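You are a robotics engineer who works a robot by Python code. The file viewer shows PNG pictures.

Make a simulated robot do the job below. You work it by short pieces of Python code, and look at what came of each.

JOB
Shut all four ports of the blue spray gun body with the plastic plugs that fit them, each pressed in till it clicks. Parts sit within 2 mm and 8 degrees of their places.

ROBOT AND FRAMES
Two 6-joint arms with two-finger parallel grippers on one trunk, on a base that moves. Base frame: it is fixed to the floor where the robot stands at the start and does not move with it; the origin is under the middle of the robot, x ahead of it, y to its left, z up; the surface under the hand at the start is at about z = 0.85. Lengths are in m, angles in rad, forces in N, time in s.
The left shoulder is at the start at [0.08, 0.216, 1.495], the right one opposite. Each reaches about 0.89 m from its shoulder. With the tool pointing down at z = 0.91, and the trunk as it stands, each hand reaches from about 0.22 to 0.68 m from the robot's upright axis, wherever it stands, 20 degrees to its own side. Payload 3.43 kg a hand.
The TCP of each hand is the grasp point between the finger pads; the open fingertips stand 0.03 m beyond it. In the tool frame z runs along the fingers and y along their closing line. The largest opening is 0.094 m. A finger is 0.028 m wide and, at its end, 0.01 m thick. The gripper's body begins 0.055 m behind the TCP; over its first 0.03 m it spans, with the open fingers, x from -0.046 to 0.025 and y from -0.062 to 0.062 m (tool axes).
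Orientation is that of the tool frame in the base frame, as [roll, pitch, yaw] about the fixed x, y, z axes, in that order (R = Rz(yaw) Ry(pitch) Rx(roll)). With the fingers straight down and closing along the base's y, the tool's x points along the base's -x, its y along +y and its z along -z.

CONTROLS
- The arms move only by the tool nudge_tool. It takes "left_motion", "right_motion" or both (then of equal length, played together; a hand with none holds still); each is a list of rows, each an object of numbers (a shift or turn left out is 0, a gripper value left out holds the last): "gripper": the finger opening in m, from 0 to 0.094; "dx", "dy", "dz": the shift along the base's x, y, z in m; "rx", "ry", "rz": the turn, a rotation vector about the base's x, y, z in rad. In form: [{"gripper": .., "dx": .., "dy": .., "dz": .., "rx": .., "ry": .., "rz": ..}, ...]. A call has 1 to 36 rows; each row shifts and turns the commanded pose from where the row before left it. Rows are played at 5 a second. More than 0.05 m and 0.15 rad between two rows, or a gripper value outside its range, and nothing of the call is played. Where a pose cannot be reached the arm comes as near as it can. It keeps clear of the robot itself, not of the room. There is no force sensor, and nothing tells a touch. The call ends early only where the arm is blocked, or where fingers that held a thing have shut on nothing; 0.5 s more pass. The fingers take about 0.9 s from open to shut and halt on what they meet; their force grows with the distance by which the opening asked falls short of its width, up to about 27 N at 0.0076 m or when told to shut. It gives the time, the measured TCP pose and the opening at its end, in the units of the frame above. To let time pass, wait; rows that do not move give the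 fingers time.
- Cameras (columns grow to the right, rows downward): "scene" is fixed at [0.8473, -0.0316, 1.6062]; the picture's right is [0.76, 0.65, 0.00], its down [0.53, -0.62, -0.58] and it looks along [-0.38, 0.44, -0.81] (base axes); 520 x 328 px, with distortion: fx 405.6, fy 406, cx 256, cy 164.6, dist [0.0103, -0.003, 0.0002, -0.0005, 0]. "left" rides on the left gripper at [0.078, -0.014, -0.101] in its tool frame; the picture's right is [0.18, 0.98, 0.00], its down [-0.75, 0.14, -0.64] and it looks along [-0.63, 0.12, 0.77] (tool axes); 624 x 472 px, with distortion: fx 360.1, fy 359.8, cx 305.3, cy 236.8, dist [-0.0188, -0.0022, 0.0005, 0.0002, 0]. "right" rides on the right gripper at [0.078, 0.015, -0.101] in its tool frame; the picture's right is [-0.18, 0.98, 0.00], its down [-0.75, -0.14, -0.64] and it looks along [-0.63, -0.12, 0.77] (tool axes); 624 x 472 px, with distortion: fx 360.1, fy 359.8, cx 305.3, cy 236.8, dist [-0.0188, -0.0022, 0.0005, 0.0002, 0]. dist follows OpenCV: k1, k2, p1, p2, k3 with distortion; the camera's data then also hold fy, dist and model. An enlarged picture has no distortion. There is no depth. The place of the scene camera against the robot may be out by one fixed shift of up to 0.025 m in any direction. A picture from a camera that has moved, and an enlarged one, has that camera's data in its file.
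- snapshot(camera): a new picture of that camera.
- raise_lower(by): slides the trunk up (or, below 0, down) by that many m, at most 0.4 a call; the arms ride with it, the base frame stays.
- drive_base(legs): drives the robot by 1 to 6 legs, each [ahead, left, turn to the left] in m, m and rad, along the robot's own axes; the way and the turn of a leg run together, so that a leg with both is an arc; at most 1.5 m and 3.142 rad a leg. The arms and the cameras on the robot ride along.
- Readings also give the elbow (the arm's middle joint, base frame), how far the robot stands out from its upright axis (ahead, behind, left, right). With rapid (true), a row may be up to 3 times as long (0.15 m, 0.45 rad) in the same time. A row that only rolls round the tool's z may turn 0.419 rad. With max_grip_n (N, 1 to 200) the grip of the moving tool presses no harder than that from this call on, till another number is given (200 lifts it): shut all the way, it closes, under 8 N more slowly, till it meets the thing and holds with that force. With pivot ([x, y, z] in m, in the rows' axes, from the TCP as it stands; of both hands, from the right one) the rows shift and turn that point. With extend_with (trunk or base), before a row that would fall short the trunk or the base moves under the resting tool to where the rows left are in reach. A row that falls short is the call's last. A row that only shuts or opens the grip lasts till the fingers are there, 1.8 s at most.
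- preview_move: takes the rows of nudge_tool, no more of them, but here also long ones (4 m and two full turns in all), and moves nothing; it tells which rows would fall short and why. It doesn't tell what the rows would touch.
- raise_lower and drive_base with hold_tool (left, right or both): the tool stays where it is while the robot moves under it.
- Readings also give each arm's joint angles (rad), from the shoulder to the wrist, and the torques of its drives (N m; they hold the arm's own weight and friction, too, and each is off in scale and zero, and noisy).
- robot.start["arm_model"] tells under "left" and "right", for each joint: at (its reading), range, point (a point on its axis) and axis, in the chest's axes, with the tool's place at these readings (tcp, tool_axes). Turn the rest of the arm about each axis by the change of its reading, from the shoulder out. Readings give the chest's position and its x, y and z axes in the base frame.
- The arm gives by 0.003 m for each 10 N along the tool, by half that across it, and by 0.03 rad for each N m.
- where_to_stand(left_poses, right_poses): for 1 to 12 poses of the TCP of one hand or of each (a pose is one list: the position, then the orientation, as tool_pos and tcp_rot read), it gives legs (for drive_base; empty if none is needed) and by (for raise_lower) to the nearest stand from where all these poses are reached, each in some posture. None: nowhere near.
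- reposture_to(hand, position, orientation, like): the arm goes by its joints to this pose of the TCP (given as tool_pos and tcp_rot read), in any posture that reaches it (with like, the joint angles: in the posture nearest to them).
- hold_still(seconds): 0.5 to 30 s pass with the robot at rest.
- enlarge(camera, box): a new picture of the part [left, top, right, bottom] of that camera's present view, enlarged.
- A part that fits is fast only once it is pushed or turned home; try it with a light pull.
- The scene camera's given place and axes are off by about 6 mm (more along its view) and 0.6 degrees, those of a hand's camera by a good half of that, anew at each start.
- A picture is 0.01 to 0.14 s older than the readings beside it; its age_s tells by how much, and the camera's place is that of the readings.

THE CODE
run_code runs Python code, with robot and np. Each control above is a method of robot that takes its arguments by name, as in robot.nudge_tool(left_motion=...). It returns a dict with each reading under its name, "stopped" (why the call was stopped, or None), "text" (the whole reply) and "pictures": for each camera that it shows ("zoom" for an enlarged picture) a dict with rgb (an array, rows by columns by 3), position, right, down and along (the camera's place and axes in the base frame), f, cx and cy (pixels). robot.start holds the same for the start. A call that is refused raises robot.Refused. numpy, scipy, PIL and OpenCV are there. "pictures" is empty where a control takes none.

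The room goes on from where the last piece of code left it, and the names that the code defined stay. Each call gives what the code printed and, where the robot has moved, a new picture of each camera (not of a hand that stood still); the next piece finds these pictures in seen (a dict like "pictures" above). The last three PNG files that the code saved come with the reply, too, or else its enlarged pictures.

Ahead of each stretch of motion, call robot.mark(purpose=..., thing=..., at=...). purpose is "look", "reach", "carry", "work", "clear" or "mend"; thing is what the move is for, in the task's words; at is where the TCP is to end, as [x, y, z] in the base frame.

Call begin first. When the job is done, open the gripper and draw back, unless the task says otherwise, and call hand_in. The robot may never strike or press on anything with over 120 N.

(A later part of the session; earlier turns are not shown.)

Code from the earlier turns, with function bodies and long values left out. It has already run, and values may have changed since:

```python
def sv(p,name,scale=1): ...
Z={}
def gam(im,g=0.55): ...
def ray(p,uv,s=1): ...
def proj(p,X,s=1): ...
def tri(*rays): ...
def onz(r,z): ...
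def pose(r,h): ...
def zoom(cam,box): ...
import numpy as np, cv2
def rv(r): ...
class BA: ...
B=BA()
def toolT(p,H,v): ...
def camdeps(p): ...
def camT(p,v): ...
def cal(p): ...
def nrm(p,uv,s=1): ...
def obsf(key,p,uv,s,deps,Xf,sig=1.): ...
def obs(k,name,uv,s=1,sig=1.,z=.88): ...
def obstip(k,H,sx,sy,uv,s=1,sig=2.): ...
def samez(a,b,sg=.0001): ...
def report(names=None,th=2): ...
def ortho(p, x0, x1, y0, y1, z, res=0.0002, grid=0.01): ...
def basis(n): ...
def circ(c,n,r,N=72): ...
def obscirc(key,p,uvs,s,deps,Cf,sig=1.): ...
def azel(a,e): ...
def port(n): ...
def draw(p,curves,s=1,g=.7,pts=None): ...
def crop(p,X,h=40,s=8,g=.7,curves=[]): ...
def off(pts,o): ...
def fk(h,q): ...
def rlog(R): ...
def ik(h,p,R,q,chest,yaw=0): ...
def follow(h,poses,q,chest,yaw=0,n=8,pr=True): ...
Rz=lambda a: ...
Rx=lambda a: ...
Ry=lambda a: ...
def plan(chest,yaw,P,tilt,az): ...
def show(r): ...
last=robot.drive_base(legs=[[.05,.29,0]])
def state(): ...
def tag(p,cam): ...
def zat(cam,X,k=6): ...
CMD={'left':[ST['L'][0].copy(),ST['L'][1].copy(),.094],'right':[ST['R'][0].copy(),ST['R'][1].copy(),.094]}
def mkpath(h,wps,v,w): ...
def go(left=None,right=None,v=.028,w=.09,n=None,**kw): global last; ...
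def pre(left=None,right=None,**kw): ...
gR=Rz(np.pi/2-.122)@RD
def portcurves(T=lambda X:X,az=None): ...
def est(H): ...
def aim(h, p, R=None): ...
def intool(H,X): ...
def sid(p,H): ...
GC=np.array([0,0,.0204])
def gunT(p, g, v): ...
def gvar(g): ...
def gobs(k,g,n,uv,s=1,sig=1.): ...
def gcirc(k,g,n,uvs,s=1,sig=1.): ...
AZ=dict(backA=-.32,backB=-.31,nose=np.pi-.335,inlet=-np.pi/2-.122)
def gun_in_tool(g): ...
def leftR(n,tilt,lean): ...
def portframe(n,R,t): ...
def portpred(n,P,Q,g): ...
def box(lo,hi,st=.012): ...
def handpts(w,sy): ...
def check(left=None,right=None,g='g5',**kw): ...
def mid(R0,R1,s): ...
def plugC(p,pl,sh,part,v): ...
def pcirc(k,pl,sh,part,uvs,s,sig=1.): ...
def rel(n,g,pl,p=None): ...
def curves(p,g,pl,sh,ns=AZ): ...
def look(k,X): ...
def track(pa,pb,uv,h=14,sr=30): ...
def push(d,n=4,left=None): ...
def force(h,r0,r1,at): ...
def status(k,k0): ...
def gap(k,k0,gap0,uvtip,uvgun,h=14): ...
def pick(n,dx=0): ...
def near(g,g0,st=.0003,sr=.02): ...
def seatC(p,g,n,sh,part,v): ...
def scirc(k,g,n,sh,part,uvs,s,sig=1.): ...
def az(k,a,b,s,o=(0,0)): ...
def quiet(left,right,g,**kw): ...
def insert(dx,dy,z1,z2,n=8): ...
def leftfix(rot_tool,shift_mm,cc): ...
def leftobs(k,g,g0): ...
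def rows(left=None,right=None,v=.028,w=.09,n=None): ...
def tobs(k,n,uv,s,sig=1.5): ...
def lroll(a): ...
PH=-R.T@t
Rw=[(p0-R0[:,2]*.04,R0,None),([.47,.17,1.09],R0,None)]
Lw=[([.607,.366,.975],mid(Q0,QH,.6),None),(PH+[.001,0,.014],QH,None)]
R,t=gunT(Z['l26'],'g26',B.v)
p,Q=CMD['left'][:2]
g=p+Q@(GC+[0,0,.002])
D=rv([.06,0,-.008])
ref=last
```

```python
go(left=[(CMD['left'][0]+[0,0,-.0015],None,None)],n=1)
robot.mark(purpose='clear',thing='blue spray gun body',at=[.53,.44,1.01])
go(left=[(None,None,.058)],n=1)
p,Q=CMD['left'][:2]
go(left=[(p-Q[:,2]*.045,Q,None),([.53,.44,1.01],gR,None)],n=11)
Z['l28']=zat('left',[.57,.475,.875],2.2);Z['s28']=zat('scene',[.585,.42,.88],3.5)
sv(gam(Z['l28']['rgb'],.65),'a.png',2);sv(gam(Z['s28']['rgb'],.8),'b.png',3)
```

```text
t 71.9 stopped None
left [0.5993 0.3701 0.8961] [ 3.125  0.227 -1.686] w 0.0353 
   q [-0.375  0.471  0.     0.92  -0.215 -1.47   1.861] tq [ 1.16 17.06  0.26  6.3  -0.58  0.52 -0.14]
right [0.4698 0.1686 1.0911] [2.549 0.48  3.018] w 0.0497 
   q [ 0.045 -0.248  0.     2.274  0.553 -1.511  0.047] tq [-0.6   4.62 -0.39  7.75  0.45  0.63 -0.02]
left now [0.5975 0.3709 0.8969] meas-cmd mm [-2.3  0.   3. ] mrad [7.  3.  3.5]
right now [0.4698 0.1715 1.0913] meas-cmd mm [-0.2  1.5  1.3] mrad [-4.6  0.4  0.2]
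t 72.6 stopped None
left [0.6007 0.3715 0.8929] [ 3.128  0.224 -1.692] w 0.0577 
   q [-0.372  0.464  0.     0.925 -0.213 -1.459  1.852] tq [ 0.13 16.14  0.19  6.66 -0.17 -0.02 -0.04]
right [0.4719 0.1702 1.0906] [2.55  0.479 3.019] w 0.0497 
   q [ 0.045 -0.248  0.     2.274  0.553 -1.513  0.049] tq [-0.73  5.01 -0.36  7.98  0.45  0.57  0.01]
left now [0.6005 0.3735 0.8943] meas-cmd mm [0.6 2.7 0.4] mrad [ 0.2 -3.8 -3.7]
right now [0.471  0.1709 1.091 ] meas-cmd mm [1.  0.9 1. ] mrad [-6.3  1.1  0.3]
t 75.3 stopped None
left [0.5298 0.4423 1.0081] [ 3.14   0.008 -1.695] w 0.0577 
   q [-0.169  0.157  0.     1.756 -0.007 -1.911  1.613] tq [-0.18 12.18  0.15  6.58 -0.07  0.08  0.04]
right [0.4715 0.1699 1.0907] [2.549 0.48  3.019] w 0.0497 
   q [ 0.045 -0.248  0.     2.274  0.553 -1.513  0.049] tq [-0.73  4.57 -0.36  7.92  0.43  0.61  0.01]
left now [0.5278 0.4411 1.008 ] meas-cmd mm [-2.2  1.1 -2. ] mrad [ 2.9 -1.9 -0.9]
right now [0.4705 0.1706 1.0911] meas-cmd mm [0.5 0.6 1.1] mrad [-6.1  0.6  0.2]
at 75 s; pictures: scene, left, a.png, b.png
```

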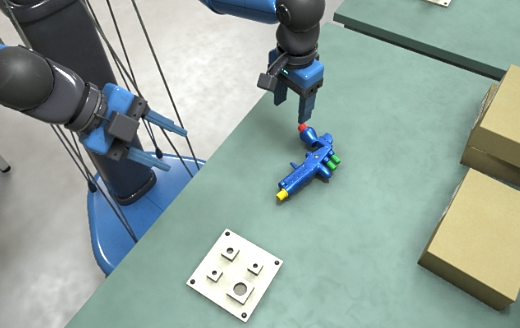

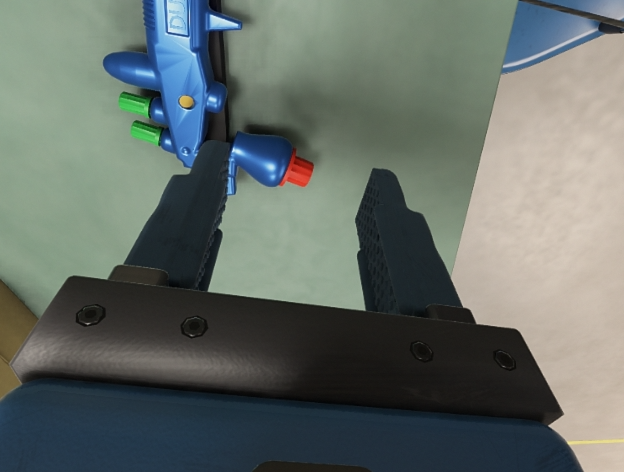

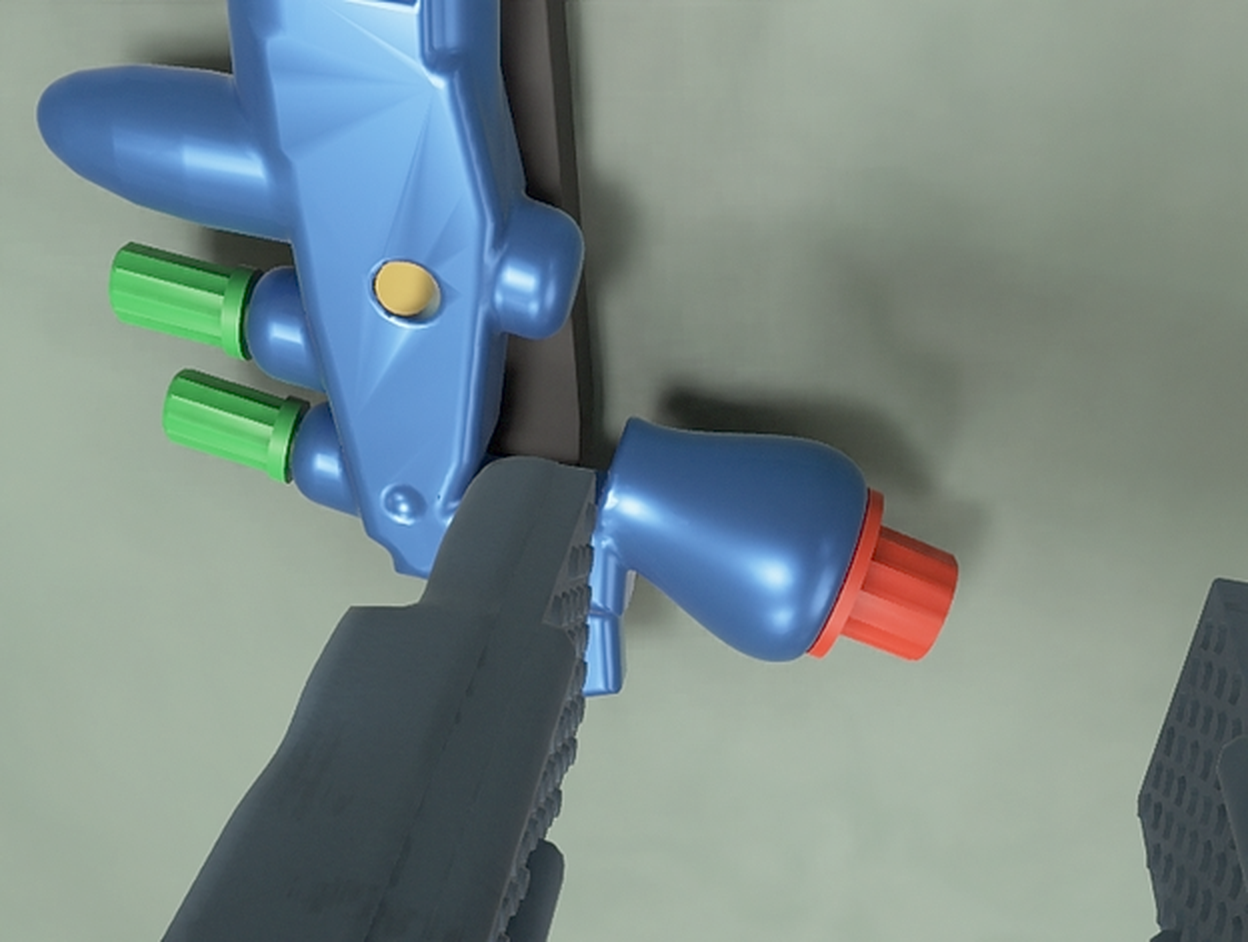

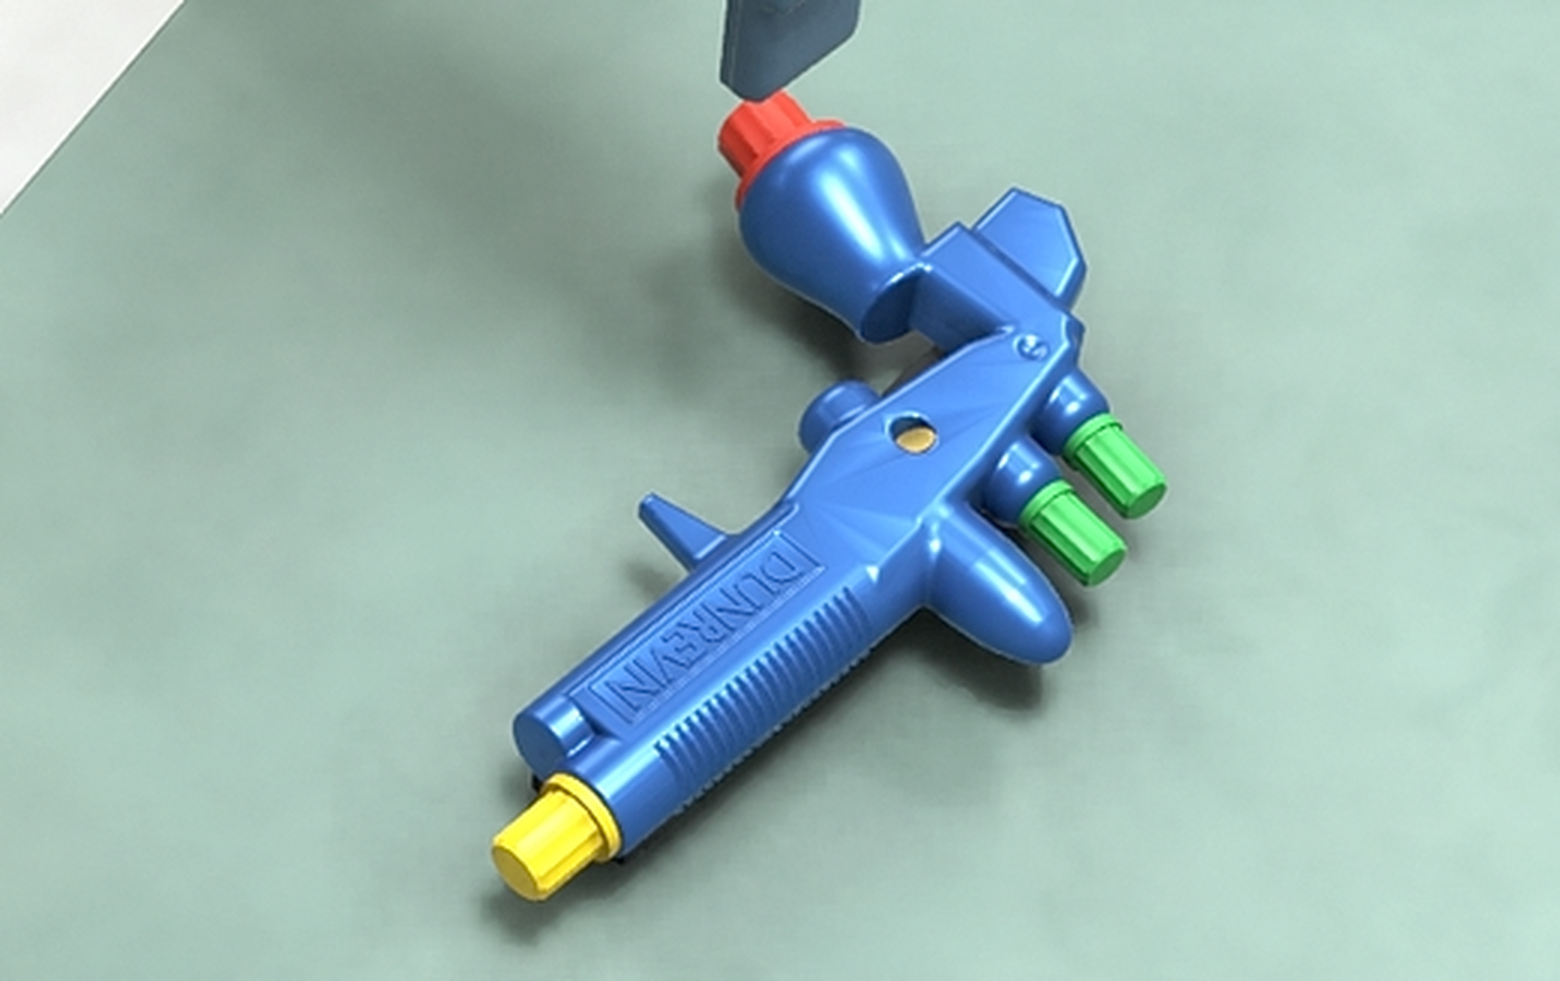

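```python
Z['f1']=zat('left',[.63,.462,.875],5.5);Z['f2']=zat('left',[.545,.49,.875],5);Z['f3']=zat('right',[.6,.33,.875],6)
def kaz(k,a,b,s):
    return np.degrees(az(k,a,b,s))
print('plug edge azimuths deg  B',kaz('l28',(135,243),(225,266),2),kaz('l28',(120,320),(220,346),2),' A',kaz('l28',(190,370),(280,399),2),kaz('l28',(173,441),(268,472),2),' red',kaz('l28',(888,527),(953,555),2),kaz('l28',(843,635),(912,660),2),' ports',{n:round(float(np.degrees(B.v[n][3])),1) for n in AZ})
print('gun shift mm',[(np.round((onz(ray(cal(Z['s28']),uv,3),B.v[n][2])-B.v[n])*1000,1)) for n,uv in (('dimple',(1031,347)),('lab3',(587,688)))])
sv(np.hstack([gam(Z[k]['rgb'],.65) for k in ('f1','f2','f3')]),'a.png')
```

```text
plug edge azimuths deg  B -11.57374746164263 -12.37588837482578  A -16.55848027928079 -17.53250853100319  red -21.886987773997447 -19.423269254934908  ports {'backA': -16.5, 'backB': -12.2, 'nose': 158.5, 'inlet': -96.8}
gun shift mm [array([0.8, 3.9, 0. ]), array([2.2, 4. , 0. ])]
at 75 s; pictures: a.png
```

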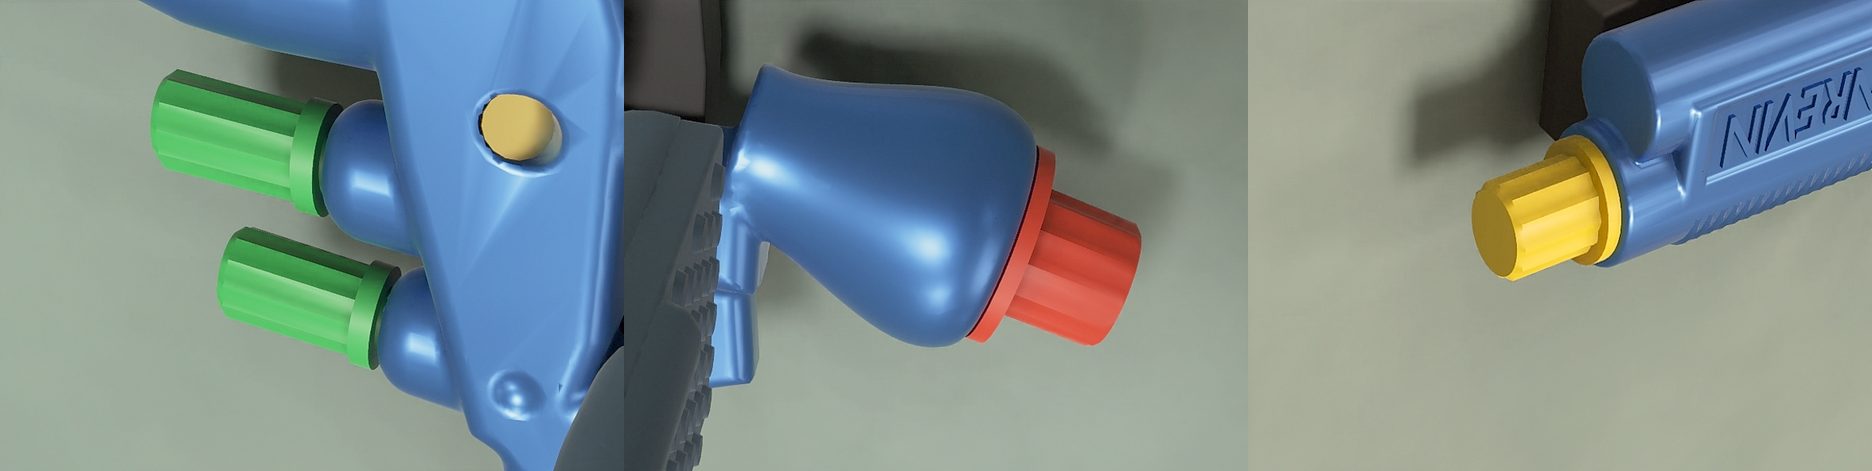

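Request:
hand_in()

```text
Handed in.
```

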